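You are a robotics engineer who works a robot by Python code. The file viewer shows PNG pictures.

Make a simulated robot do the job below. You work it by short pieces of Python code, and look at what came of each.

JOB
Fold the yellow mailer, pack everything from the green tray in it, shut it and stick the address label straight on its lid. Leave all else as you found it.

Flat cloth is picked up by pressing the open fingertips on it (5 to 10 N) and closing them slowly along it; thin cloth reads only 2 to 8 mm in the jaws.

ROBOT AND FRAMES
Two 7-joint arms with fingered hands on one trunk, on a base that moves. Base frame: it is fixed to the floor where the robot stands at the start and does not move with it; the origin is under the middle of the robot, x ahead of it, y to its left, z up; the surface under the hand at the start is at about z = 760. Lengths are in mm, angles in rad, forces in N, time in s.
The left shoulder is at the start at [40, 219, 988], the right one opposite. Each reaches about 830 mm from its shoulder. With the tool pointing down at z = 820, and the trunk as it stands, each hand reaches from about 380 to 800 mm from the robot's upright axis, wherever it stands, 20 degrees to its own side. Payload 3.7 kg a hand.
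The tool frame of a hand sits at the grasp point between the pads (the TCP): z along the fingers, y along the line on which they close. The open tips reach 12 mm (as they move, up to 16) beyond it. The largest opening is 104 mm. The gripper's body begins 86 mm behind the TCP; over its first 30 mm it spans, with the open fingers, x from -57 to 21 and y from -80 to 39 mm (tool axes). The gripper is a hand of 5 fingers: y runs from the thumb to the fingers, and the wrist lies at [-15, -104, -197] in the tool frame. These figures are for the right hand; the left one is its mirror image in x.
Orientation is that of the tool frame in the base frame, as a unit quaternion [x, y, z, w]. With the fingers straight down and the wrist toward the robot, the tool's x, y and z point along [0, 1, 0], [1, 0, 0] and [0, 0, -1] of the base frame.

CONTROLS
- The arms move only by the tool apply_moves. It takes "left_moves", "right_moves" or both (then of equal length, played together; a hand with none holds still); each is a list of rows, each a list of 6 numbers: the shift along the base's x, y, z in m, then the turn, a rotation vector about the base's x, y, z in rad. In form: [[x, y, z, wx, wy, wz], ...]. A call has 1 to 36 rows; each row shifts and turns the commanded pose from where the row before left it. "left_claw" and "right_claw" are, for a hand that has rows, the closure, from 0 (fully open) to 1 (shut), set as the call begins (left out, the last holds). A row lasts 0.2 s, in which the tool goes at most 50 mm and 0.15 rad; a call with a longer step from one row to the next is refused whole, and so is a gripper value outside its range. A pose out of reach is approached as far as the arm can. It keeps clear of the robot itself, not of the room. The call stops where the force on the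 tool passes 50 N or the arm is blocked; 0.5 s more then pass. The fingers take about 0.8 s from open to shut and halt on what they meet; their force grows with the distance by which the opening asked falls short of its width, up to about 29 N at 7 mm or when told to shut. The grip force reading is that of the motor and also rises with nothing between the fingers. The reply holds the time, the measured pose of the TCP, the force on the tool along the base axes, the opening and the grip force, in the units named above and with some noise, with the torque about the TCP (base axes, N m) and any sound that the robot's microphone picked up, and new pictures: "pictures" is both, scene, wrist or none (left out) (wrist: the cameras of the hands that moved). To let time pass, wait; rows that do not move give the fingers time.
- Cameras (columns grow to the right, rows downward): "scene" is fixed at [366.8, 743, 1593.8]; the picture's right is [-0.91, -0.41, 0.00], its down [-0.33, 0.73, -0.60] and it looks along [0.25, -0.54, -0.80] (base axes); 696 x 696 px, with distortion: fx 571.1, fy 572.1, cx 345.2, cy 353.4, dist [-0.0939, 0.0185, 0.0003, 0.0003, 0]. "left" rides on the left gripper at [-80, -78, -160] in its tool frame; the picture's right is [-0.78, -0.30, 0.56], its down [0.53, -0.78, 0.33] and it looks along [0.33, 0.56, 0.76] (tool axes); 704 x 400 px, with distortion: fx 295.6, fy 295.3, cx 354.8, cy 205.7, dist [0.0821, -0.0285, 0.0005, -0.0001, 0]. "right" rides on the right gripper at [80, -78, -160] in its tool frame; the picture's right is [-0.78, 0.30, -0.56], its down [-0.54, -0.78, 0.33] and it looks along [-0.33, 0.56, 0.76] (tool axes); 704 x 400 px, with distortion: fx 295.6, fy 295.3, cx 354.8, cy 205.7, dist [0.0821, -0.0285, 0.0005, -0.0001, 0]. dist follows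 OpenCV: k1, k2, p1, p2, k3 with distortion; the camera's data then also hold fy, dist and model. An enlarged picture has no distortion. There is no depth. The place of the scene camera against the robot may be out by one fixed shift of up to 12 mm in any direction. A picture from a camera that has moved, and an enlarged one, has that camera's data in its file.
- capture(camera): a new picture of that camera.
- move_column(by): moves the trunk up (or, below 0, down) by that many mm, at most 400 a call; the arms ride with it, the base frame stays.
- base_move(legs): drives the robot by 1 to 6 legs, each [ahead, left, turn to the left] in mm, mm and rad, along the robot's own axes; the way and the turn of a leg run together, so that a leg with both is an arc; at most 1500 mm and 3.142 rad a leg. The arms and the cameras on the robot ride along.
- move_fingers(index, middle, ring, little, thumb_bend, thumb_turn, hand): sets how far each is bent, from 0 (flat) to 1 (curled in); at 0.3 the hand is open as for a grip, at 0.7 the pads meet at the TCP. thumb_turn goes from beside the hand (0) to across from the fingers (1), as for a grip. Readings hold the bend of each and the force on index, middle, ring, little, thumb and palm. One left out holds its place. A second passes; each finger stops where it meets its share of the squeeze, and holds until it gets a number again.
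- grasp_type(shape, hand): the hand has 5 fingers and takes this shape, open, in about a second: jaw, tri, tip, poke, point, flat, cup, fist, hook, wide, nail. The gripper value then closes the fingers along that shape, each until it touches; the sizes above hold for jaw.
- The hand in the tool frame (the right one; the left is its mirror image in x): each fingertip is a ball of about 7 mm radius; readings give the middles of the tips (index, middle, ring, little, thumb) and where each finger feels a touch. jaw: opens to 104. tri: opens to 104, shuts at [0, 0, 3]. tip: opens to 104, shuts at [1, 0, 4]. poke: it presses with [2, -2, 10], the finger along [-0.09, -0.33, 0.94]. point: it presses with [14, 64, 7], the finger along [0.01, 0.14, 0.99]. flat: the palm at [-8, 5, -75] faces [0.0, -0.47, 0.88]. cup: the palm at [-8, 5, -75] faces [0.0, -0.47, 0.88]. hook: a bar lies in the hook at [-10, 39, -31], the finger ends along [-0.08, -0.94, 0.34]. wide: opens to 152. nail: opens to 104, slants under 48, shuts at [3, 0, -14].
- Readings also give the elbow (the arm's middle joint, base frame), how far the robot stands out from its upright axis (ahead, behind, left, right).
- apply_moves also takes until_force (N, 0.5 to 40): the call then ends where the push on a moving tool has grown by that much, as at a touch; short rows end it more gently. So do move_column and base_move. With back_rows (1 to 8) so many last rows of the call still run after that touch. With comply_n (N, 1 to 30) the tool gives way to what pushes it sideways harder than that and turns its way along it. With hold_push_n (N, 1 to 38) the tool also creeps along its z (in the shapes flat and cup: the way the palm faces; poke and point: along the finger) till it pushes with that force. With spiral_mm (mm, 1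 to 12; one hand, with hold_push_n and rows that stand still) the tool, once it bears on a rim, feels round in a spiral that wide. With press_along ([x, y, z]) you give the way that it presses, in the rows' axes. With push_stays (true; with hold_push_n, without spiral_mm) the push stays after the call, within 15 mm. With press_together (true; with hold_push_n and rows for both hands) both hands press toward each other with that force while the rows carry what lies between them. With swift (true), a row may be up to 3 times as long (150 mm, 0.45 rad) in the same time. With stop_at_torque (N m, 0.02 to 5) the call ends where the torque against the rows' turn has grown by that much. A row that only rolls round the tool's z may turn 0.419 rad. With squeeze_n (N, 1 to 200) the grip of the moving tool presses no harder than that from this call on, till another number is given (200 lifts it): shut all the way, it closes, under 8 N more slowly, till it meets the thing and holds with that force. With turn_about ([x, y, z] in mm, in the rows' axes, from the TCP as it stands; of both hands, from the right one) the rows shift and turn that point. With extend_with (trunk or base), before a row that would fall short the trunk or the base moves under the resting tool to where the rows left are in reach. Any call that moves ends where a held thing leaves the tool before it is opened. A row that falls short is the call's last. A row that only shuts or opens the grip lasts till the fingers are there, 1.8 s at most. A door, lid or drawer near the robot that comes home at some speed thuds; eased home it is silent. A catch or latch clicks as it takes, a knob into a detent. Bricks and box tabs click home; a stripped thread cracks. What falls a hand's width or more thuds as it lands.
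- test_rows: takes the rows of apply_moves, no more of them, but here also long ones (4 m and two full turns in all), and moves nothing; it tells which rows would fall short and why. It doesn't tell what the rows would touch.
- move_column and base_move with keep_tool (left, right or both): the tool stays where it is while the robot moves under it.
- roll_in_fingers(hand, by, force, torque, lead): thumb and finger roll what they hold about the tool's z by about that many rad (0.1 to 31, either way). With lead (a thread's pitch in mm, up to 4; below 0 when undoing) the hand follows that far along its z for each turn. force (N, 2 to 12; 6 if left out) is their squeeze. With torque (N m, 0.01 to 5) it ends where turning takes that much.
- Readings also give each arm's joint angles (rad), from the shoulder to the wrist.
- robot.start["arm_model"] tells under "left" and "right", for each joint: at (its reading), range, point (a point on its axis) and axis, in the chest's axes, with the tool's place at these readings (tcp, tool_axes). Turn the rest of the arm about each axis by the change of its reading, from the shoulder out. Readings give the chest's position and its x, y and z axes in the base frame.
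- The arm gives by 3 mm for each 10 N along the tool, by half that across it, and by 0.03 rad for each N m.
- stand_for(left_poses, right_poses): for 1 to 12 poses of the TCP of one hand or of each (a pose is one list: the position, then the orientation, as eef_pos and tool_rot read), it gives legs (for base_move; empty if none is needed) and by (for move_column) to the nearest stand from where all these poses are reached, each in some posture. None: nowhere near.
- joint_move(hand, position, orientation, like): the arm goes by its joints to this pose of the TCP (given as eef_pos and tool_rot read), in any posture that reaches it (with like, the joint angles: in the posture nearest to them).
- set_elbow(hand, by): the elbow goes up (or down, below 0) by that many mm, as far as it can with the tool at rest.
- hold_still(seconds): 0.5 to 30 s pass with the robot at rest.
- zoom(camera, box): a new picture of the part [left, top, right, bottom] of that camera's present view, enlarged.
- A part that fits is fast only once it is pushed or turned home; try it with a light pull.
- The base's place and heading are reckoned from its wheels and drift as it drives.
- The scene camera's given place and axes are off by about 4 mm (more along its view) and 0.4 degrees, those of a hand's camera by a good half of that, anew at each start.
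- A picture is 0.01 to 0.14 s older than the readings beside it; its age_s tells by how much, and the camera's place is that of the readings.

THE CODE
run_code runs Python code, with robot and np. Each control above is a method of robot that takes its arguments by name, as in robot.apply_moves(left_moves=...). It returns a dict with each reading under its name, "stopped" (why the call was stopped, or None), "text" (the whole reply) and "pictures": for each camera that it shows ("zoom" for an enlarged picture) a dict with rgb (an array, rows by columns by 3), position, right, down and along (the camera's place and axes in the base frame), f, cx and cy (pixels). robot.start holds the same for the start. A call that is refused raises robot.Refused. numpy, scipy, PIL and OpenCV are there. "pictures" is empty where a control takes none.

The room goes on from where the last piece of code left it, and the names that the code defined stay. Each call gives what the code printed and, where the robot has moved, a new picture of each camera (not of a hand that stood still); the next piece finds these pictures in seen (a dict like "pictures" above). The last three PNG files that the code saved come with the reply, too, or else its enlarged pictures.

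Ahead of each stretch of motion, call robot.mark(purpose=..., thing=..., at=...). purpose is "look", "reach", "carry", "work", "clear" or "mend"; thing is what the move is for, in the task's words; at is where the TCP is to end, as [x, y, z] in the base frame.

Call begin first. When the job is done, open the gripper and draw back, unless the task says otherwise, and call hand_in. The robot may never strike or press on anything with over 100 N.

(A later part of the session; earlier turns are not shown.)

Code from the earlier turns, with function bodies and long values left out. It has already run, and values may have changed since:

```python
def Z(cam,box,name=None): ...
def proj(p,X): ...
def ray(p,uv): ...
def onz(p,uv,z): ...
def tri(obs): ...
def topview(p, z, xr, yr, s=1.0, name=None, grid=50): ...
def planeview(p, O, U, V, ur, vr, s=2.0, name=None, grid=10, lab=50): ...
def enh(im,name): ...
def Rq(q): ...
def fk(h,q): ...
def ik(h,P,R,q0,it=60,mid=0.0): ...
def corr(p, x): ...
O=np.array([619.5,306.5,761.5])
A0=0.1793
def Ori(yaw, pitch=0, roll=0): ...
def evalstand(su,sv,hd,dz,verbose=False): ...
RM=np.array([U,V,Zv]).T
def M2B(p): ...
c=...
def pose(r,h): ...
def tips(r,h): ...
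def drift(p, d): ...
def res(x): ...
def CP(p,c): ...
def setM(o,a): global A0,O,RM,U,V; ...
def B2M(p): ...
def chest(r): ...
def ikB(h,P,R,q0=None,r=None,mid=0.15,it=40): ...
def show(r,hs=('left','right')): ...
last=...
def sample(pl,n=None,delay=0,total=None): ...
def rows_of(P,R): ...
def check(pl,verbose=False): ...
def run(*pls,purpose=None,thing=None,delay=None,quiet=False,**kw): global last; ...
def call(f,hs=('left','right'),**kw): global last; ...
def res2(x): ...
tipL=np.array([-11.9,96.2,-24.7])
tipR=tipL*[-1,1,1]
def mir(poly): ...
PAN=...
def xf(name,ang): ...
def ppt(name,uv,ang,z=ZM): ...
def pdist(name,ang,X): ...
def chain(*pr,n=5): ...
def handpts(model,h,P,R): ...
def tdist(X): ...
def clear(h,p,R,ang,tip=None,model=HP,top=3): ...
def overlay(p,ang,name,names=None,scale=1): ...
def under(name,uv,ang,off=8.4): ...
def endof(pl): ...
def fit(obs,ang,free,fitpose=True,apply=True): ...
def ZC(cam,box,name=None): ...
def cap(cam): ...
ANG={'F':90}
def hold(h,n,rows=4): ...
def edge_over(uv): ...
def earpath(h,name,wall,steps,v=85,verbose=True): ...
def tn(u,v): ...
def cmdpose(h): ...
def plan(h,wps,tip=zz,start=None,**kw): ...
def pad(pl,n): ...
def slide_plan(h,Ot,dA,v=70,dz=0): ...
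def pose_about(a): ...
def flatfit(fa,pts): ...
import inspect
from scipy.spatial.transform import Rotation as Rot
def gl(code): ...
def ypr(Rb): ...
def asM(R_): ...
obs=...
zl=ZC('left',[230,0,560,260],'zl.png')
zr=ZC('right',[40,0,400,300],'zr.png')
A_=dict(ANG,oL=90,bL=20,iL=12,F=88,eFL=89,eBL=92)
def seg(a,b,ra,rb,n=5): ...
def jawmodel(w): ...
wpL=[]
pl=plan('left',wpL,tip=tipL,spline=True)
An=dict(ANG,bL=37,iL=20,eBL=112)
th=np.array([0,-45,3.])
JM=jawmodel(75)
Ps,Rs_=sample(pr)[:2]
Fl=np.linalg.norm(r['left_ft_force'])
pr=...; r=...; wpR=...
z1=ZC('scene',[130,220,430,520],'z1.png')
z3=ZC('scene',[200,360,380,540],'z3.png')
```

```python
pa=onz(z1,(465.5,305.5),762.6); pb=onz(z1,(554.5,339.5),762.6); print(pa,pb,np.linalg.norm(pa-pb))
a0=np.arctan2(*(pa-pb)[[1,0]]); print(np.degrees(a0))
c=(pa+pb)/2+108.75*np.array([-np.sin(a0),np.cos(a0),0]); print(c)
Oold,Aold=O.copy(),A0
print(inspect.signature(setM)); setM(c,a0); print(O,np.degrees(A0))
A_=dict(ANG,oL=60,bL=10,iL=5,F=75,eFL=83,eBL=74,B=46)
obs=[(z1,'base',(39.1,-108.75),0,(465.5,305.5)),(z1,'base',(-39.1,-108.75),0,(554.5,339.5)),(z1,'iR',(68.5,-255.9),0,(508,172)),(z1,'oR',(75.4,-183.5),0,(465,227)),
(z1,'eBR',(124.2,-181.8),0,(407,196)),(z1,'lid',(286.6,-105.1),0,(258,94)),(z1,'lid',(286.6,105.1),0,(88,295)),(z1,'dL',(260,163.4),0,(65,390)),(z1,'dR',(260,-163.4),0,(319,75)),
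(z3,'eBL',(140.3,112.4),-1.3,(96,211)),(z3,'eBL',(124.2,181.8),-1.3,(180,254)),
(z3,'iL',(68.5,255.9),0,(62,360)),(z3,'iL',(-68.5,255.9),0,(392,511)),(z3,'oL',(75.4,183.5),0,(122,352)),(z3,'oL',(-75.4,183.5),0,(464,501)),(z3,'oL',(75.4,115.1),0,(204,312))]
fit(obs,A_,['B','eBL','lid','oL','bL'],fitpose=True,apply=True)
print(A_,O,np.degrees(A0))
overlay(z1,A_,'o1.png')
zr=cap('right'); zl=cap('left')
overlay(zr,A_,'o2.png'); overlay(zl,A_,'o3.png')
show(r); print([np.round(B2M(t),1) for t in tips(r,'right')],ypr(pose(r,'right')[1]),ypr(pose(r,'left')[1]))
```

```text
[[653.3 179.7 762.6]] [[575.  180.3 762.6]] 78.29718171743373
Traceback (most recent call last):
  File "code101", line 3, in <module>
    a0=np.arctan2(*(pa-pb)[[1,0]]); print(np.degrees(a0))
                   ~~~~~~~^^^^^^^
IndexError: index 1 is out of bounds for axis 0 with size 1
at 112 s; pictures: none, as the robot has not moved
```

```python
pa=pa[0];pb=pb[0]
a0=np.arctan2(*(pa-pb)[[1,0]]); print(np.degrees(a0))
c=(pa+pb)/2+108.75*np.array([-np.sin(a0),np.cos(a0),0]); print(c)
Oold,Aold=O.copy(),A0
setM(c,a0); print(O,np.degrees(A0))
A_=dict(ANG,oL=60,bL=10,iL=5,F=75,eFL=83,eBL=74,B=46)
obs=[(z1,'base',(39.1,-108.75),0,(465.5,305.5)),(z1,'base',(-39.1,-108.75),0,(554.5,339.5)),(z1,'iR',(68.5,-255.9),0,(508,172)),(z1,'oR',(75.4,-183.5),0,(465,227)),
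(z1,'eBR',(124.2,-181.8),0,(407,196)),(z1,'lid',(286.6,-105.1),0,(258,94)),(z1,'lid',(286.6,105.1),0,(88,295)),(z1,'dL',(260,163.4),0,(65,390)),(z1,'dR',(260,-163.4),0,(319,75)),
(z3,'eBL',(140.3,112.4),-1.3,(96,211)),(z3,'eBL',(124.2,181.8),-1.3,(180,254)),
(z3,'iL',(68.5,255.9),0,(62,360)),(z3,'iL',(-68.5,255.9),0,(392,511)),(z3,'oL',(75.4,183.5),0,(122,352)),(z3,'oL',(-75.4,183.5),0,(464,501)),(z3,'oL',(75.4,115.1),0,(204,312))]
fit(obs,A_,['B','eBL','lid','oL','bL'],fitpose=True,apply=True)
print(A_,O,np.degrees(A0))
overlay(z1,A_,'o1.png')
zr=cap('right'); zl=cap('left')
overlay(zr,A_,'o2.png'); overlay(zl,A_,'o3.png')
show(r); print([np.round(B2M(t),1) for t in tips(r,'right')],ypr(pose(r,'right')[1]),ypr(pose(r,'left')[1]))
```

```text
-0.41230121981651635
[614.9 288.7 762.6]
[614.9 288.7 762.6] -0.41230121981651635
shift(M) [ 1.5 -1.6  0. ] turn deg 0.4 {'B': 41.8, 'eBL': 77.6, 'lid': 16.0, 'oL': 46.2, 'bL': 9.4} res mm [-1.4 -1.7 -1.3 -2.2 -1.1 -2.  -1.2 -2.  13.9 -7.8  0.4  1.4  0.5  6.  -0.1  6.3 -0.6 -0.6 -3.   3.1 -2.  -1.5 -0.6  0.2 -0.2 -0.6  0.3 -0.4 -1.5  0.  -2.1  0.5]
{'F': 75, 'eFL': 83, 'B': 41.84540711795875, 'lid': 15.975762321270821, 'eBL': 77.56104511547196, 'dL': 3.2020382112770704, 'oL': 46.17126514613514, 'bL': 9.412336668273063, 'iL': 5} [616.3 287.1 762.6] -0.012703950985869177
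t 112.3 stopped None
left tcpM [  2.2 290.7  72.2] F(M) [-0.5  1.7 -1.3] w 51.9 ff [1.0, 0.1, 0.1, 0.0, 0.0, 0.0] q [1.161, 0.998, -0.84, 1.593, 1.787, -1.443, -0.702] idxM [ 37.7 200.8  99.6]
right tcpM [-43.8 163.5  96.8] F(M) [ 0.6 -0.4  1. ] w 76.3 ff [0.8, 0.0, 0.0, 0.0, 0.0, 0.0] q [1.941, -0.017, -1.916, 2.073, 0.489, -1.422, 2.012] idxM [-14.  189.3 118.3]
>> right joints allow a turn about the tool's z of: [1.396, -2.618]
[array([-14. , 189.3, 118.3]), array([ -4.4, 175.3, 119.1]), array([  2. , 160.8, 122.2]), array([  4.6, 143.4, 134.6]), array([-74.5, 144.2,  69.6])] [31.9 33.5 -0.7] [-62.1   1.1  -0.2]
at 112 s; pictures: o1.png, o2.png, o3.png
```

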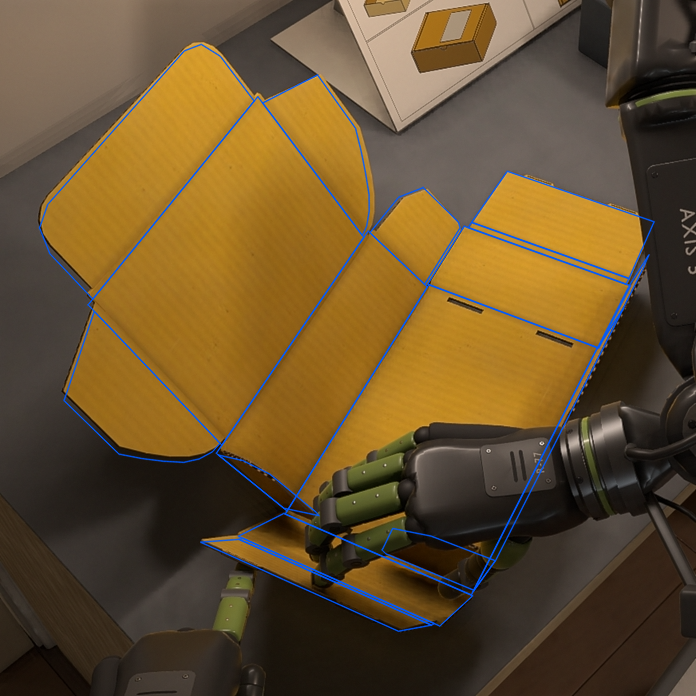

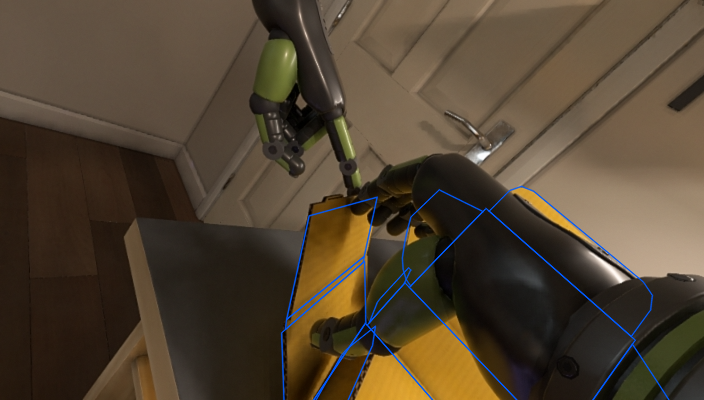

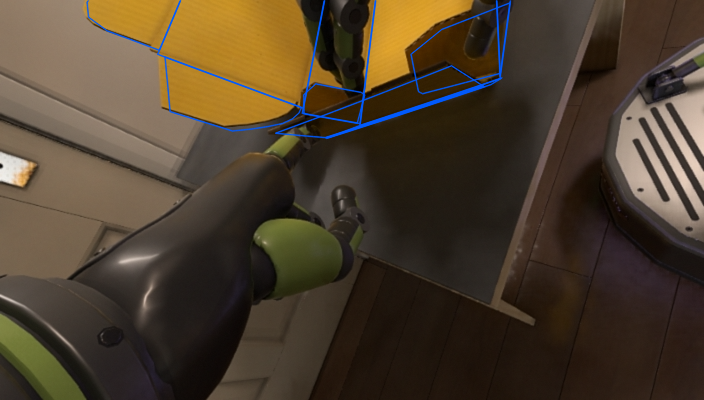

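```python
zl2=ZC('left',[340,0,540,120],'zl.png')
z4=ZC('scene',[330,280,450,400],'z4.png')
overlay(z4,A_,'o4.png')
```

```text
at 112 s; pictures: zl.png, z4.png, o4.png
```

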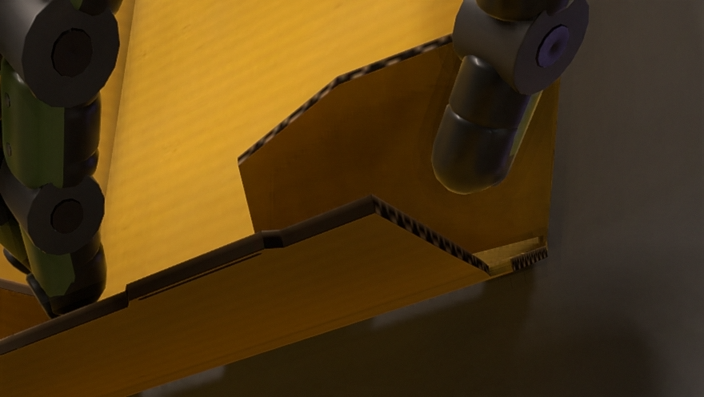

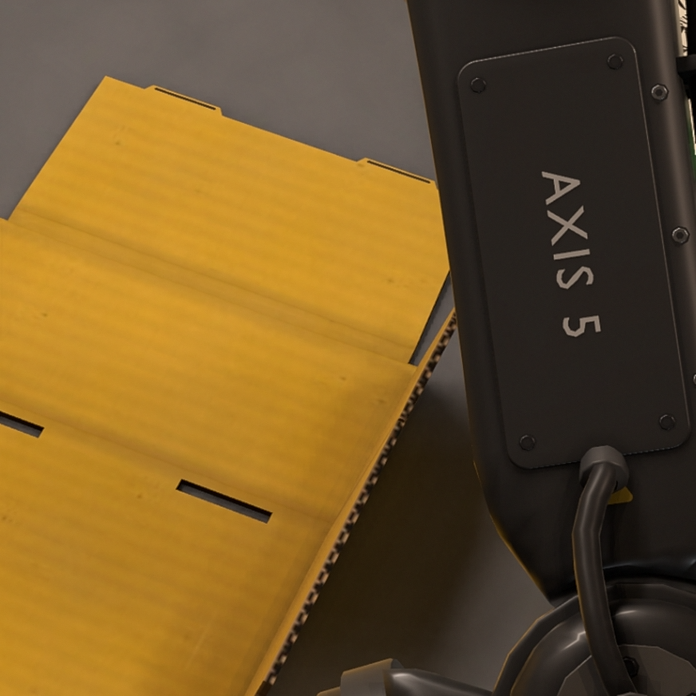

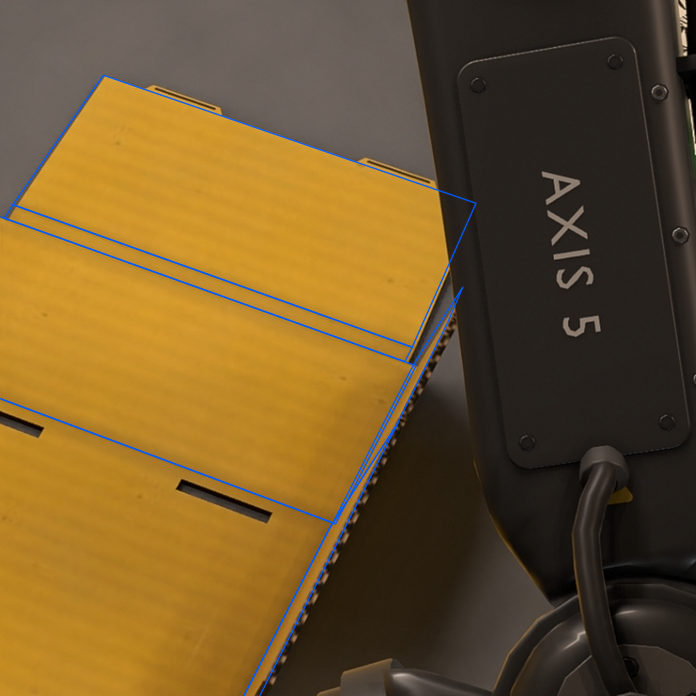

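```python
obs2=[o for o in obs if o[1]!='eBR']+[(z1,'eBR',(137.2,-157),0,(407,196)),(zl2,'eFL',(-124.2,181.8),-1.3,(240,160)),(zl2,'eFL',(-137.2,157),-1.3,(338,79)),(zl2,'iL',(-68.5,255.9),-1.3,(374,202))]
fit(obs2,A_,['B','eBL','lid','oL','bL','F','eFL'],fitpose=True,apply=True)
ANG.update(A_); print(ANG,O,np.degrees(A0))
PM=clear.__defaults__[1]
def handpts(h,p,Rb,model):
    X=np.vstack(list(model.values())).copy()
    if h=='right': X[:,0]*=-1
    return np.c_[X[:,:3]@Rb.T+p,X[:,3]]
def handgap(pl_,Rl,ml,pr_,Rr,mr):
    a=handpts('left',pl_,Rl,ml); b=handpts('right',pr_,Rr,mr)
    return (np.linalg.norm(a[:,None,:3]-b[None,:,:3],axis=2)-a[:,None,3]-b[None,:,3]).min()
def mind(h,p,Rb,model,ang):
    X=handpts(h,p,Rb,model); Xm=np.array([B2M(x) for x in X[:,:3]])
    keys=np.concatenate([[k]*len(v) for k,v in model.items()])
    out=[]
    for n in PAN:
        d=pdist(n,ang,Xm)-X[:,3]; i=np.argmin(d); out.append((float(d[i]),n,keys[i]))
    d=Xm[:,2]+2.6-X[:,3]; i=np.argmin(d); out.append((float(d[i]),'z0',keys[i]))
    out.sort(); return ' '.join('%s/%s %.0f'%(k,n,d) for d,n,k in out[:3])
def tcp_for(tipM,Rm,tip): return np.array(tipM,float)-Rm@tip
pr=plan('right',[((-52,150,125),Ori(34,30),90),((-75,70,150),Ori(42,22),220),((-110,-100,150),Ori(58,3),300),(tcp_for((-114,-166,85),Ori(75,-15),tipR),Ori(75,-15),220)],spline=True,wmax=0.7)
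pl=plan('left',[((-8,305,92),Ori(-60,0),60),((-30,275,150),Ori(-48,-5),130),((-58,170,178),Ori(-28,-12),220),((-70,70,140),Ori(-12,-15),200),((-72,42,100),Ori(-8,-15),130)],spline=True,wmax=0.7)
check(pr);check(pl)
N=max(pl['n'],pr['n'])
Pl,Rl=sample(pl,total=N)[:2]; Pr,Rr=sample(pr,total=N)[:2]
for i in range(len(Pl)):
    print(i,'gap %.0f'%handgap(Pl[i],asM(Rl[i]),PM,Pr[i],asM(Rr[i]),JM),'| L',mind('left',Pl[i],asM(Rl[i]),PM,ANG),'| R',mind('right',Pr[i],asM(Rr[i]),JM,ANG))
```

```text
shift(M) [-0.9 -0.6  0. ] turn deg -0.51 {'B': 45.0, 'eBL': 76.0, 'lid': 10.1, 'oL': 45.7, 'bL': 10.5, 'F': 79.2, 'eFL': 92.7} res mm [ 0.7 -1.7  0.5 -1.7  2.3 -1.8  1.6 -2.   0.6  0.2 -0.5  3.8 -1.   3.8  0.7 -1.7 -0.5  1.3  1.2  1.  -0.5 -1.4 -0.9 -1.2  0.4 -1.1 -2.2  0.4 -1.6 -0.6 -1.8 -1.   1.7
 -1.  -0.2  2.   1.8  1.6]
{'F': 79.16003084391791, 'eFL': 92.703073386697, 'B': 44.99575527682061, 'lid': 10.093743442938472, 'eBL': 76.00889212560674, 'dL': 3.2020382112770704, 'oL': 45.74334750529664, 'bL': 10.499367853227186, 'iL': 5} [615.5 286.6 762.6] -0.5251569278805671
right rows 14 margin 0.06 err 0.0 elbow z 1002
every row is in reach
right fingertips at the last pose, as now bent (base frame): [[490.0, 64.0, 834.0], [507.0, 61.0, 833.0], [522.0, 57.0, 837.0], [539.0, 58.0, 850.0], [473.0, -20.0, 857.0]]
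left rows 14 margin 0.38 err 0.0 elbow z 928
every row is in reach
left fingertips at the last pose, as now bent (base frame): [[641.0, 304.0, 862.0], [554.0, 339.0, 920.0], [554.0, 354.0, 925.0], [558.0, 365.0, 930.0], [577.0, 307.0, 880.0]]
0 gap 34 | L index/iL 0 index/bL 50 index/oL 56 | R index/iL 1 thumb/bL 18 thumb/oL 19
1 gap 42 | L index/iL 3 index/bL 60 index/oL 66 | R index/iL 14 thumb/eFL 25 thumb/F 25
2 gap 53 | L index/iL 9 index/bL 70 index/oL 76 | R index/iL 29 thumb/F 29 thumb/eFL 30
3 gap 70 | L index/iL 17 index/bL 82 index/oL 88 | R thumb/F 39 thumb/eFL 41 index/iL 48
4 gap 93 | L index/iL 29 index/bL 95 index/oL 101 | R thumb/F 53 thumb/eFL 65 index/iL 77
5 gap 119 | L index/iL 41 index/eBL 104 index/bL 104 | R thumb/F 61 index/eFL 88 index/iL 110
6 gap 143 | L index/iL 56 index/eBL 105 index/bL 114 | R thumb/F 71 index/eFL 104 thumb/eFR 118
7 gap 156 | L rest/iL 73 index/eBL 105 index/bL 123 | R thumb/F 79 thumb/eFR 94 index/eFL 130
8 gap 167 | L rest/iL 83 index/eBL 102 index/eFL 123 | R index/F 82 thumb/eFR 85 thumb/z0 141
9 gap 171 | L rest/iL 92 index/eBL 101 rest/eFL 116 | R middle/F 72 middle/eFR 79 middle/base 138
10 gap 174 | L rest/iL 100 index/eBL 104 rest/eFL 108 | R middle/F 57 middle/eFR 58 middle/oR 123
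11 gap 177 | L rest/F 97 rest/eFL 102 rest/iL 105 | R middle/eFR 43 index/F 54 middle/oR 106
12 gap 185 | L rest/F 79 rest/eFL 87 index/eBL 107 | R middle/eFR 37 index/F 72 middle/z0 87
13 gap 187 | L rest/F 61 rest/eFL 73 index/base 103 | R middle/eFR 41 middle/z0 73 ring/iR 76
14 gap 187 | L rest/F 51 rest/eFL 67 index/base 92 | R middle/eFR 46 middle/z0 66 ring/iR 70
at 112 s; pictures: scene
```

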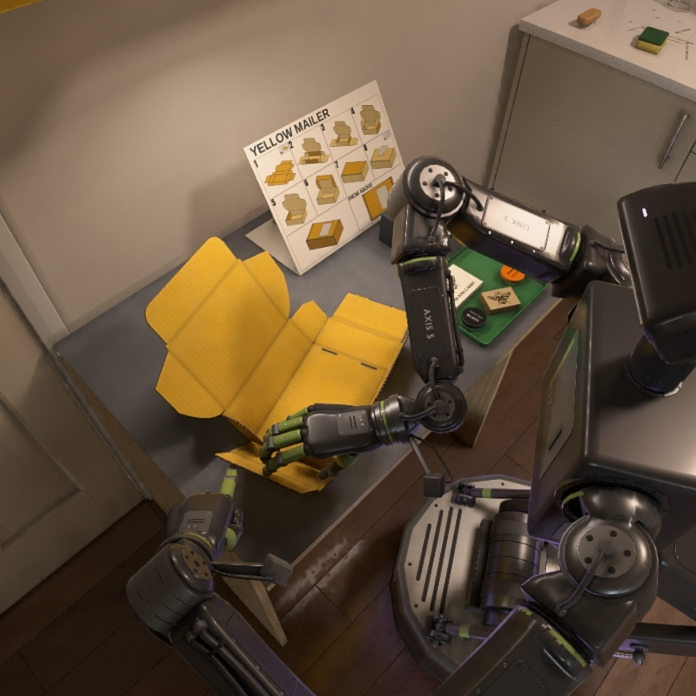

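```python
pr=plan('right',[((-50,150,125),Ori(34,29),90),((-60,70,150),Ori(43,17),220),((-90,-100,148),Ori(60,-2),300),(tcp_for((-112,-164,80),Ori(80,-15),tipR),Ori(80,-15),220)],spline=True,wmax=0.7)
check(pr)
r=run(pl,pr,purpose='mend',thing='yellow mailer')
if r['stopped'] is None:
    robot.mark(purpose='reach',thing='yellow mailer base',at=[float(x) for x in np.round(M2B([-53,35,12]))])
    r=call('grasp_type',hs=('left',),shape='jaw',hand='left')
    robot.mark(purpose='reach',thing='yellow mailer front right ear',at=[float(x) for x in np.round(pose(r,'right')[0])])
    r=call('move_fingers',hs=('right',),hand='right',index=0,middle=1,ring=1,little=1,thumb_bend=0,thumb_turn=0)
    print(r['right_fingertips'],r['right_bend'],r['left_fingertips'])
z1=ZC('scene',[130,220,470,560],'z1.png')
```

```text
right rows 14 margin 0.16 err 0.0 elbow z 1002
every row is in reach
right fingertips at the last pose, as now bent (base frame): [[497.0, 66.0, 829.0], [514.0, 64.0, 828.0], [530.0, 62.0, 832.0], [546.0, 63.0, 845.0], [488.0, -20.0, 852.0]]
t 116.3 stopped None
left tcpM [-72.3  42.7  98.9] F(M) [0.4 0.5 0.5] w 50.9 ff [0.0, 0.0, 0.0, 0.1, 0.0, 0.1] q [1.588, 0.459, -1.272, 2.061, 1.363, -1.723, 1.244] idxM [23.3 15.7 97.4]
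right tcpM [-117.1 -263.6   80.8] F(M) [-0.4 -0.5  0.1] w 76.3 ff [0.0, 0.1, 0.1, 0.0, 0.1, 0.0] q [2.128, 1.447, -1.862, 2.34, 1.939, -1.351, -0.349] idxM [-116.1 -221.1   66. ]
>> left joints allow a turn about the tool's z of: [3.491, -2.443]
>> right joints allow a turn about the tool's z of: [0.349, -3.142]
t 117.2 stopped None
left tcpM [-71.9  42.8  98.9] F(M) [-0.   0.8 -0.2] w 91.7 ff [0.0, 0.1, 0.0, 0.1, 0.0, 0.0] q [1.588, 0.459, -1.271, 2.059, 1.363, -1.723, 1.243] idxM [-15.2  26.3  81.2]
t 118.9 stopped None
right tcpM [-117.  -263.7   80.6] F(M) [1.7 0.5 0.2] w 154.7 ff [0.0, 0.0, 0.0, 0.0, 0.0, 0.0] q [2.128, 1.447, -1.864, 2.34, 1.939, -1.349, -0.349] idxM [-113.2 -173.2   74. ]
[[11.4, 88.5, -16.6], [-10.0, -3.9, -13.0], [-26.1, -6.7, -15.7], [-38.1, -1.1, -14.1], [54.8, -75.9, -19.7]] [0.08, 0.78, 0.78, 0.73, 0.04, 0.61] [[-5.3, 58.6, 1.7], [11.2, 58.9, 4.0], [26.7, 60.0, 0.4], [42.0, 54.1, -17.6], [0.1, -59.4, 0.4]]
at 120 s; pictures: scene, right, left, z1.png
```

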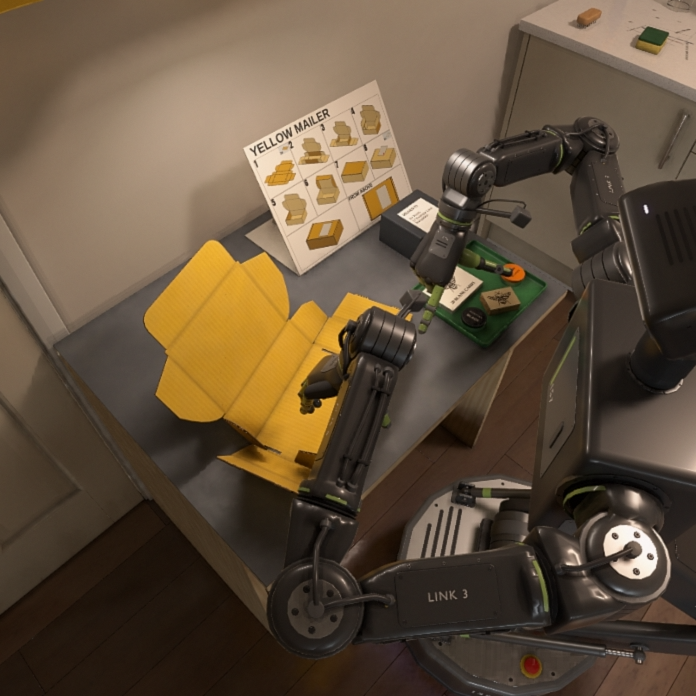

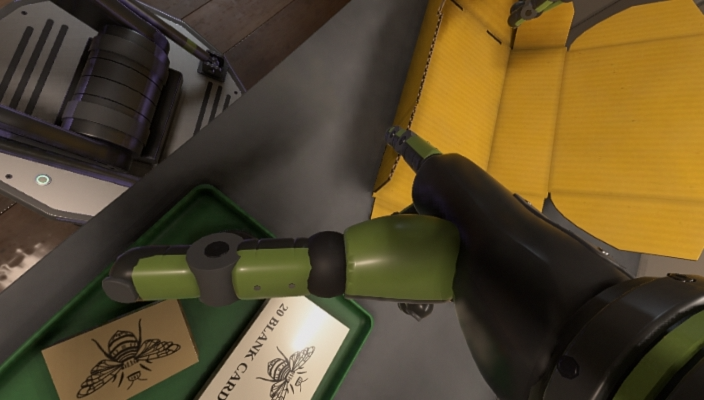

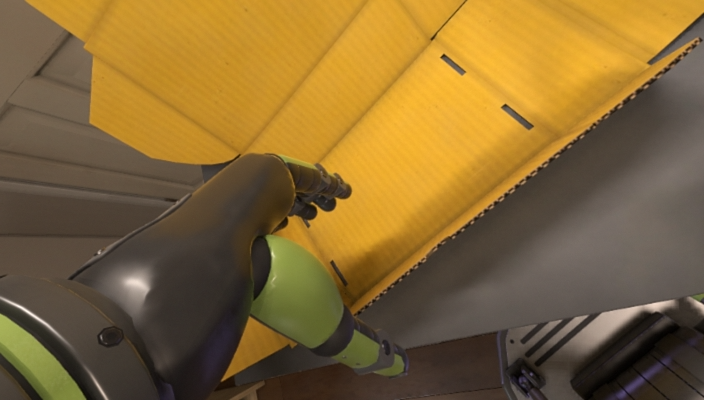

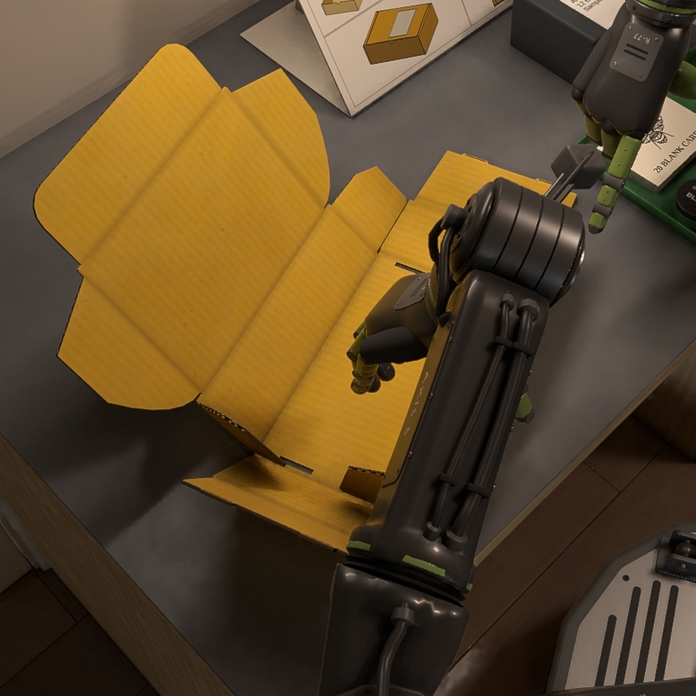

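```python
rc=robot.capture(camera='right'); print(rc.keys()); 
print({k:v for k,v in rc.items() if k.startswith('right_') and ('bend' in k or 'tips' in k)})
zl=ZC('left',[400,0,704,200],'zl.png')
zr=ZC('right',[340,0,704,260],'zr.png')
overlay(z1,ANG,'o1.png')
```

```text
dict_keys(['stopped', 'text', 'taken', 'pictures'])
{}
at 123 s; pictures: zl.png, zr.png, o1.png
```

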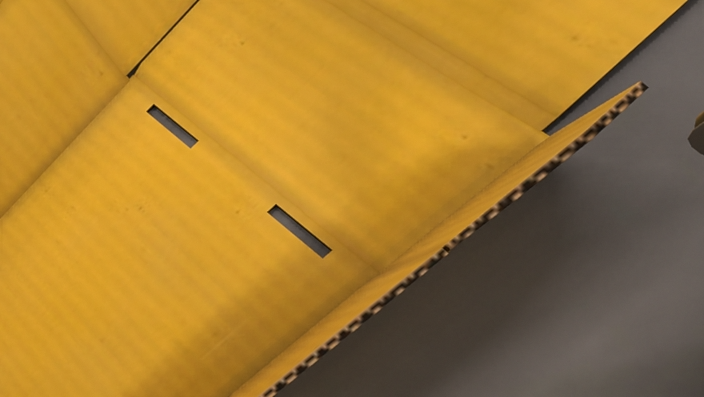

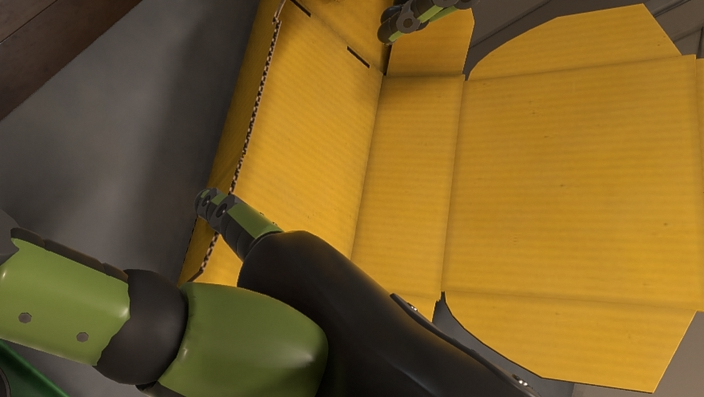

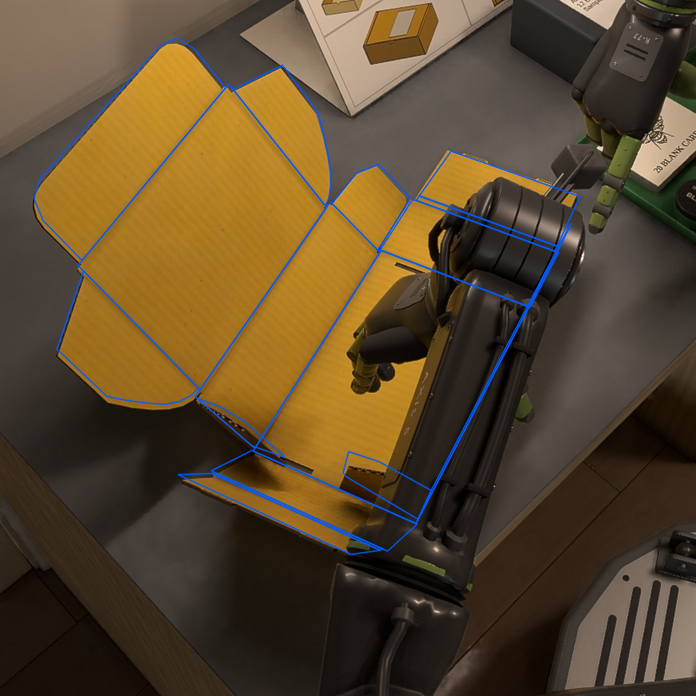

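```python
obs=[(zl,'base',(39.1,-108.75),0,(172.5,127)),(zl,'base',(-39.1,-108.75),0,(299.5,231)),(zl,'oR',(-75.4,-183.5),0,(549,135)),(zl,'eFR',(-137.2,-157),-1.3,(644,85)),(zl,'F',(-140.3,-112.4),-1.3,(447,249)),
(zr,'base',(39.1,108.75),0,(358,57)),(zr,'lid',(286.6,105.1),0,(696,55)),(zr,'dL',(260,163.4),0,(644,4)),(zr,'dR',(260,-163.4),0,(654,392)),(zr,'eFR',(-137.2,-157),-1.3,(203,270)),
(z1,'iR',(68.5,-255.9),0,(449,151)),(z1,'lid',(286.6,-105.1),0,(225,86)),(z1,'lid',(286.6,105.1),0,(78,271)),(z1,'dL',(260,163.4),0,(58,355)),(z1,'dR',(260,-163.4),0,(280,68)),(z1,'eBR',(124.2,-181.8),0,(375,166)),
(z1,'iL',(68.5,255.9),-1.3,(183,481)),(z1,'eFL',(-124.2,181.8),-1.3,(349,467)),(z1,'eBL',(124.2,181.8),-1.3,(246,430))]
ANG.setdefault('eFR',0.)
fit(obs,ANG,['B','eBL','lid','oL','F','eFL','eFR'],fitpose=True,apply=True); print(ANG,O,np.degrees(A0))
```

```text
shift(M) [-3.2 -2.8  0. ] turn deg 1.52 {'B': 44.1, 'eBL': 70.5, 'lid': 9.1, 'oL': 44.3, 'F': 76.1, 'eFL': 79.7, 'eFR': -3.6} res mm [  2.4  -5.3   3.6  -5.5   4.4  -5.   -8.9   8.9   4.1  -5.3  -0.7   0.3  -1.9   0.2   0.3  -2.1   1.9   3.    8.1 -20.9  -1.2  -2.9  -0.9   0.7   0.8  -0.    2.   -0.2
  -2.6  -1.    1.9  -2.7   3.    1.    3.1   1.   -1.4  -1.1]
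{'F': 76.1130581210834, 'eFL': 79.69328481726161, 'B': 44.092757406202125, 'lid': 9.089991591864765, 'eBL': 70.45063915648176, 'dL': 3.2020382112770704, 'oL': 44.283728756373534, 'bL': 10.499367853227186, 'iL': 5, 'eFR': -3.5709593422193437} [612.2 283.8 762.6] 0.9932296745949551
at 123 s; pictures: none, as the robot has not moved
```

```python
obs[3]=(zl,'eFR',(-124.2,-181.8),-1.3,(644,85)); obs[9]=(zr,'eFR',(-124.2,-181.8),-1.3,(203,270))
fit(obs,ANG,['B','eBL','lid','oL','F','eFL','eFR'],fitpose=True,apply=True); print(ANG,O,np.degrees(A0))
overlay(zl,ANG,'o1.png');overlay(zr,ANG,'o2.png')
```

```text
shift(M) [0.3 4.5 0. ] turn deg -0.85 {'B': 44.9, 'eBL': 73.4, 'lid': 8.1, 'oL': 45.6, 'F': 76.4, 'eFL': 83.5, 'eFR': -0.4} res mm [ 0.3 -1.4  0.4 -0.8  1.4  0.8  0.7 -1.4 -0.1 -0.2  1.1 -1.7 -0.8 -0.2  1.9 -2.2  1.4  0.6 -0.4  0.1  0.6  0.5 -0.4  1.8 -1.4  0.3 -1.   0.1 -1.2  0.4  3.3 -0.1 -0.6
 -0.2  0.3  0.1 -1.8 -1.4]
{'F': 76.35525544241838, 'eFL': 83.45071629860084, 'B': 44.871324295473975, 'lid': 8.116514437089533, 'eBL': 73.42676466372791, 'dL': 3.2020382112770704, 'oL': 45.55609441360681, 'bL': 10.499367853227186, 'iL': 5, 'eFR': -0.39625659111573286} [612.4 288.3 762.6] 0.14791627624416426
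at 123 s; pictures: o1.png, o2.png
```

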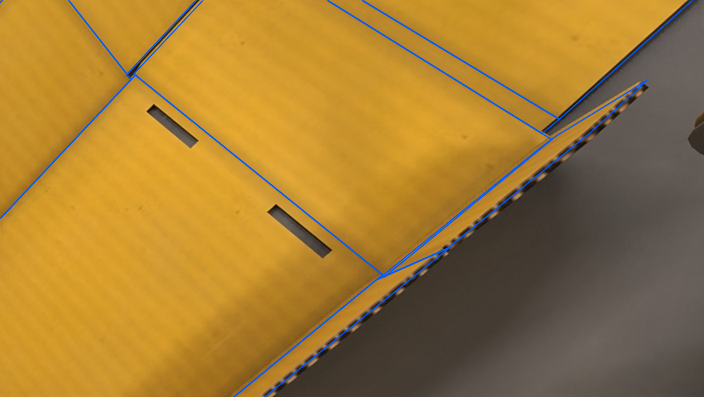

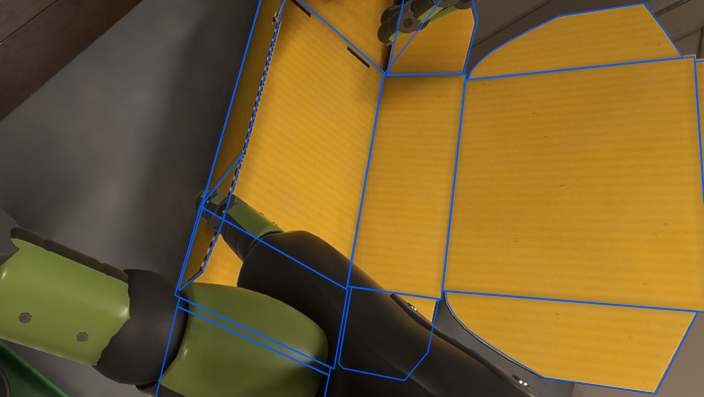

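```python
PM2={'index':PM['index'],'rest':np.vstack([PM['rest'][:24],PM['rest'][39:]]),'thumb':seg((-10,-28,-88),(-110,-15,-75),14,8,8)}
def earsteps(h,name,wall,steps,model,show_=True):
    sv=-1 if name[-1]=='R' else 1; su=-1 if wall=='F' else 1; out=[]
    for e,w,b,a,y,p,sp in steps:
        An=dict(ANG); An[name]=e; An[wall]=w
        t=under(name,(su*(74.3+b),sv*(112.4+a)),An)
        tipv=tipR if h=='right' else tipL
        if show_: print(e,w,np.round(t),mind(h,M2B(tcp_for(t,Ori(y,p),tipv)),RM@Ori(y,p),model,An))
        out.append((t,Ori(y,p),sp))
    return out
st=[(0,78,46,45,80,-12,60),(25,83,46,45,84,-14,70),(50,84,46,45,90,-16,70),(75,82,46,45,96,-18,70),(100,77,46,45,102,-20,70),(125,70,45,46,108,-20,70),(146,65,44,47,112,-20,60)]
wpF=earsteps('right','eFR','F',st,PM2)
st=[(0,45,46,45,90,8,60),(25,52,46,45,88,4,70),(50,55,46,45,84,-3,70),(75,54,44,46,78,-10,70),(100,50,42,47,74,-16,70),(125,45,38,48,70,-20,70),(146,42,35,49,68,-20,60)]
wpB=earsteps('right','eBR','B',st,PM2)
```

```text
0 78 [ -92. -157.   42.] index/eFR -1 index/F 37 index/z0 38
25 83 [ -69. -157.   46.] index/eFR 0 index/F 37 index/oR 39
50 84 [ -50. -148.   47.] index/eFR 0 index/F 37 index/oR 40
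75 82 [ -40. -132.   50.] index/eFR 0 index/F 37 index/oR 43
100 77 [ -40. -113.   54.] index/eFR 0 index/F 37 index/base 47
125 70 [-50. -93.  56.] index/eFR 0 index/F 34 index/base 49
146 65 [-63. -78.  53.] index/eFR 0 index/F 25 index/base 46
0 45 [ 113. -157.   25.] index/eBR -8 rest/z0 20 index/B 37
25 52 [  94. -157.   42.] index/eBR -0 index/dR 37 index/B 37
50 55 [  77. -148.   53.] index/eBR 0 index/B 37 index/dR 39
75 54 [  66. -132.   59.] index/eBR 0 index/B 38 index/dR 45
100 50 [  65. -113.   62.] index/eBR 0 index/B 39 index/lid 47
125 45 [ 70. -92.  57.] index/eBR 0 index/B 36 index/lid 45
146 42 [ 77. -76.  48.] index/eBR 0 index/B 26 index/lid 39
at 123 s; pictures: none, as the robot has not moved
```

```python
tmL=np.array([11.2,58.9,4.])
pl=plan('left',[((-13,48,20),Ori(-6,-15),110),((-15,48,9),Ori(-6,-15),50),((-20,48,-2.5),Ori(-6,-16.5),30)],tip=tmL)
pr=plan('right',[((-104,-158,43),Ori(80,-12),60)],tip=tipR)
check(pl);check(pr)
r=run(pl,pr,purpose='reach',thing='yellow mailer base and front right ear')
print(r['right_fingertips'],r['right_bend'],[np.round(B2M(t)) for t in tips(r,'left')],[np.round(B2M(t)) for t in tips(r,'right')])
```

```text
left rows 7 margin 0.34 err 0.0 elbow z 1011
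every row is in reach
left fingertips at the last pose, as now bent (base frame): [[591.0, 319.0, 762.0], [592.0, 336.0, 760.0], [596.0, 352.0, 764.0], [599.0, 367.0, 782.0], [479.0, 336.0, 797.0]]
right rows 5 margin 0.13 err 0.0 elbow z 998
every row is in reach
right fingertips at the last pose, as now bent (base frame): [[495.0, 106.0, 797.0], [526.0, 2.0, 814.0], [541.0, -1.0, 818.0], [553.0, 0.0, 821.0], [413.0, -49.0, 843.0]]
t 129.0 stopped None
left tcpM [-73.8  42.9  26.1] F(M) [ 0.5  0.4 14.9] w 94.5 ff [0.0, 14.6, 0.0, 0.1, 0.0, 0.0] q [1.445, 0.487, -1.382, 2.131, 1.161, -1.653, 1.339] idxM [-18.4  31.8   9.7]
right tcpM [-100.7 -270.    -3.8] F(M) [-0.4 -0.2  0. ] w 166.8 ff [0.0, 0.1, 0.1, 0.0, 0.0, 0.0] q [1.855, 1.578, -2.042, 2.098, 2.246, -1.061, -1.234] idxM [-118.9 -180.    35.1]
>> left joints allow a turn about the tool's z of: [3.84, -2.443]
>> right joints allow a turn about the tool's z of: [1.047, -2.618]
[[11.8, 96.1, -23.9], [-9.4, -7.2, -58.1], [-24.0, -10.1, -63.4], [-36.3, -8.4, -66.2], [107.3, -44.7, -89.0]] [0.0, 1.0, 1.0, 1.0, 0.05, 0.0] [array([-18.,  32.,  10.]), array([-15.,  48.,   8.]), array([-13.,  63.,  10.]), array([-11.,  80.,  29.]), array([-131.,   49.,   41.])] [array([-119., -180.,   35.]), array([ -88., -285.,   52.]), array([ -73., -288.,   56.]), array([ -61., -285.,   59.]), array([-200., -337.,   81.])]
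at 129 s; pictures: scene, right, left
```

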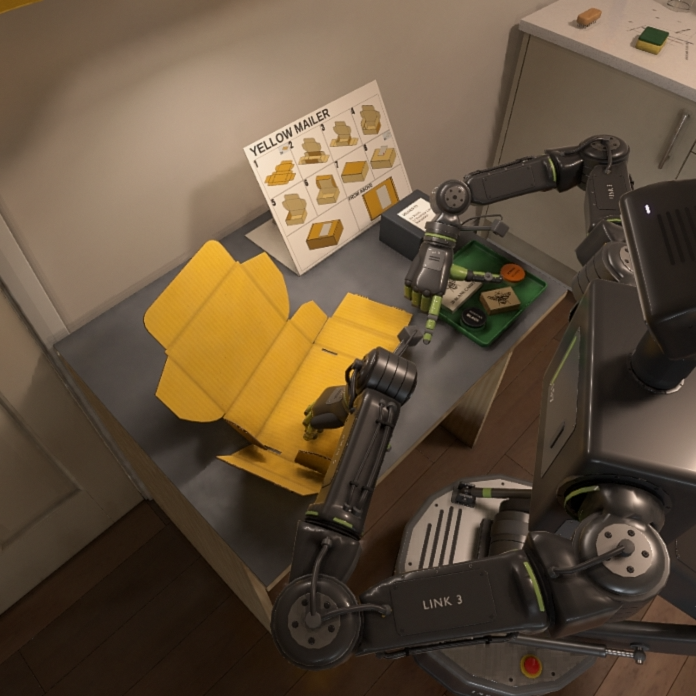

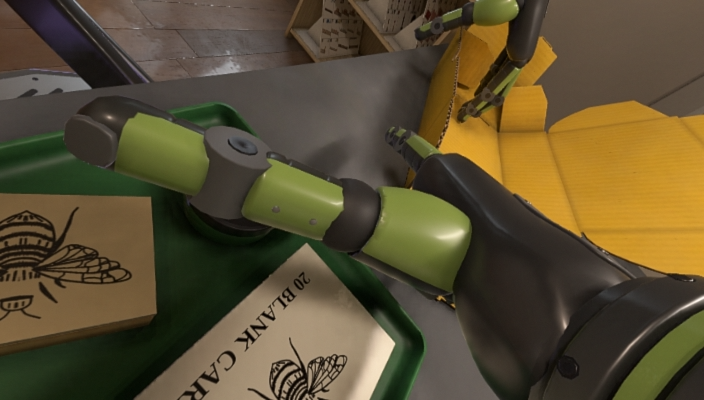

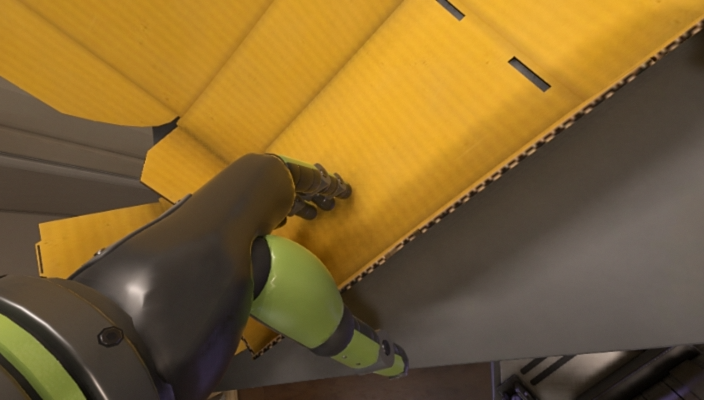

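```python
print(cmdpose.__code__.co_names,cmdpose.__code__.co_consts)
_cmdpose_old=cmdpose
def cmdpose(h):
    pm_,Rm_=pose(last['r'] if 'r' in last else last,h)
    F=np.linalg.norm((last['r'] if 'r' in last else last)[h+'_ft_force'])
    try: pc_,Rc_=_cmdpose_old(h)
    except Exception as e: return pm_,Rm_
    ang=np.degrees(Rot.from_matrix(Rc_@Rm_.T).magnitude()); d=np.linalg.norm(pc_-pm_)
    if F<4.5:
        if d>6 or ang>3: print('  (cmdpose off by %.0f mm %.1f deg with no load: using measured)'%(d,ang))
        return (pm_,Rm_) if (d>3 or ang>1.2) else (pc_,Rc_)
    if d>4+0.7*F or ang>2+0.15*F:
        print('  (cmdpose implausible %.0f mm %.1f deg: using measured)'%(d,ang)); return pm_,Rm_
    return pc_,Rc_
print(list(last.keys())[:5])
print(ypr(cmdpose('right')[1]),ypr(pose(r,'right')[1]),B2M(cmdpose('right')[0]),B2M(cmdpose('left')[0]))
PM2['thumb']=seg((-10,-35,-92),(-107,-45,-89),15,8,8)
st=[(0,78,46,45,82,-10,60),(25,83,46,45,85,-14,70),(50,84,46,45,90,-16,70),(75,82,46,45,96,-18,70),(100,77,46,45,102,-20,70),(125,70,45,46,108,-20,70),(146,65,44,47,112,-20,60)]
wpF=earsteps('right','eFR','F',st,PM2)
pr=plan('right',[((-104,-161,41),Ori(80,-5),70)]+wpF,tip=tipR,spline=True); check(pr)
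Ps,Rs_=sample(pr)[:2]; pL,RL=pose(r,'left')
for p_,R_ in zip(Ps,Rs_):
    R_=asM(R_); print(np.round(B2M(p_+R_@tipR)),ypr(R_),'gap %.0f'%handgap(pL,RL,jawmodel(104),p_,R_,PM2),'minz %.0f'%(handpts('right',p_,R_,PM2)@[0,0,1,-1]).min())
print(M2B(wpF[-1][0]))
```

```text
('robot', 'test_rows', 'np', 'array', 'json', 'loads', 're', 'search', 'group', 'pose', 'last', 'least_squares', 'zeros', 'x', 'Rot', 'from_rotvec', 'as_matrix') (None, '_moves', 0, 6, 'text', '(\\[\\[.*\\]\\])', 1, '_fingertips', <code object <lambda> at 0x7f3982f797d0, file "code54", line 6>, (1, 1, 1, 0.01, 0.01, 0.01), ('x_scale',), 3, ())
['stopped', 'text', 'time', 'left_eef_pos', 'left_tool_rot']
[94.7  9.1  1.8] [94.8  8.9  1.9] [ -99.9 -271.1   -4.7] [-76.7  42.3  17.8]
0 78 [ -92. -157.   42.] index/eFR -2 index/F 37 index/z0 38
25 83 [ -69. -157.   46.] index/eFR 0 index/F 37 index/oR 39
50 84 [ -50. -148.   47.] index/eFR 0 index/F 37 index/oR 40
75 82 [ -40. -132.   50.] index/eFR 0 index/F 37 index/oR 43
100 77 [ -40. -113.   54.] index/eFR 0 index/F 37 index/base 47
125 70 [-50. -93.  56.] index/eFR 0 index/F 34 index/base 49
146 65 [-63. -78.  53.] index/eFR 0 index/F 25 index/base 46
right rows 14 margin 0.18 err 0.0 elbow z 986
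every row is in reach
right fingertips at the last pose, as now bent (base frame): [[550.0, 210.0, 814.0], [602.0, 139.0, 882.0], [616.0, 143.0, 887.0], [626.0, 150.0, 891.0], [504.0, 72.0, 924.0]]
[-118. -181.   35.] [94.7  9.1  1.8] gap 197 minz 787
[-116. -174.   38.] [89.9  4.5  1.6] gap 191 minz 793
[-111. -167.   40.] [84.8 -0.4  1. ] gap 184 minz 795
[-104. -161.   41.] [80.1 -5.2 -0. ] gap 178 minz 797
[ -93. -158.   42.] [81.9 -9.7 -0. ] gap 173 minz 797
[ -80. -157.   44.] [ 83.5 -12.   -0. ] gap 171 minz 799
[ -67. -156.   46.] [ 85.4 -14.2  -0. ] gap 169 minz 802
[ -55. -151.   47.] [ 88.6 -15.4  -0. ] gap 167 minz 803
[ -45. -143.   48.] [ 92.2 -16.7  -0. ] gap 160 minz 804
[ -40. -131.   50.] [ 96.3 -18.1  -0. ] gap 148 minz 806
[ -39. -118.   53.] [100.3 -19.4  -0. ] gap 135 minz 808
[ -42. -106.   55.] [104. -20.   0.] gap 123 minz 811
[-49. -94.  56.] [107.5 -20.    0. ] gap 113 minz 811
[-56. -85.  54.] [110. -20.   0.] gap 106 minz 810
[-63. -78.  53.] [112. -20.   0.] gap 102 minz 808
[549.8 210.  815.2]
at 133 s; pictures: scene
```

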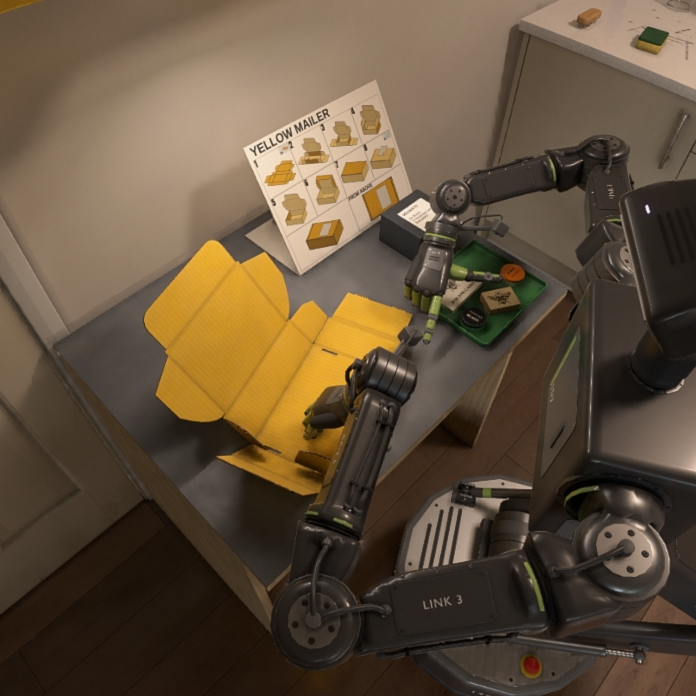

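```python
pc,Rc=cmdpose('left')
pl=plan('left',[(B2M(pc)+[-1.5,0,-4],RM.T@Rc,15)])
r=run(pr,pl,purpose='work',thing='yellow mailer front right ear')
zr=ZC('right',[280,0,640,300],'zr.png'); zl=ZC('left',[400,0,704,250],'zl.png')
```

```text
t 139.5 stopped None
right tcpM [ -15.8 -165.    63.6] F(M) [ 0.6 -1.   0. ] w 164.2 ff [0.7, 0.0, 0.0, 0.0, 0.0, 0.0] q [1.97, 0.836, -1.897, 1.888, 2.044, -1.272, -0.855] idxM [-59.7 -86.7  49. ]
left tcpM [-73.2  41.1  24.9] F(M) [ 1.   0.2 22.5] w 94.5 ff [0.0, 22.9, 0.0, 0.0, 0.0, 0.0] q [1.457, 0.489, -1.401, 2.145, 1.141, -1.642, 1.358] idxM [-17.4  30.1   9.7]
>> left joints allow a turn about the tool's z of: [3.84, -2.443]
>> right joints allow a turn about the tool's z of: [3.316, -2.443]
at 141 s; pictures: scene, right, zr.png, zl.png
```

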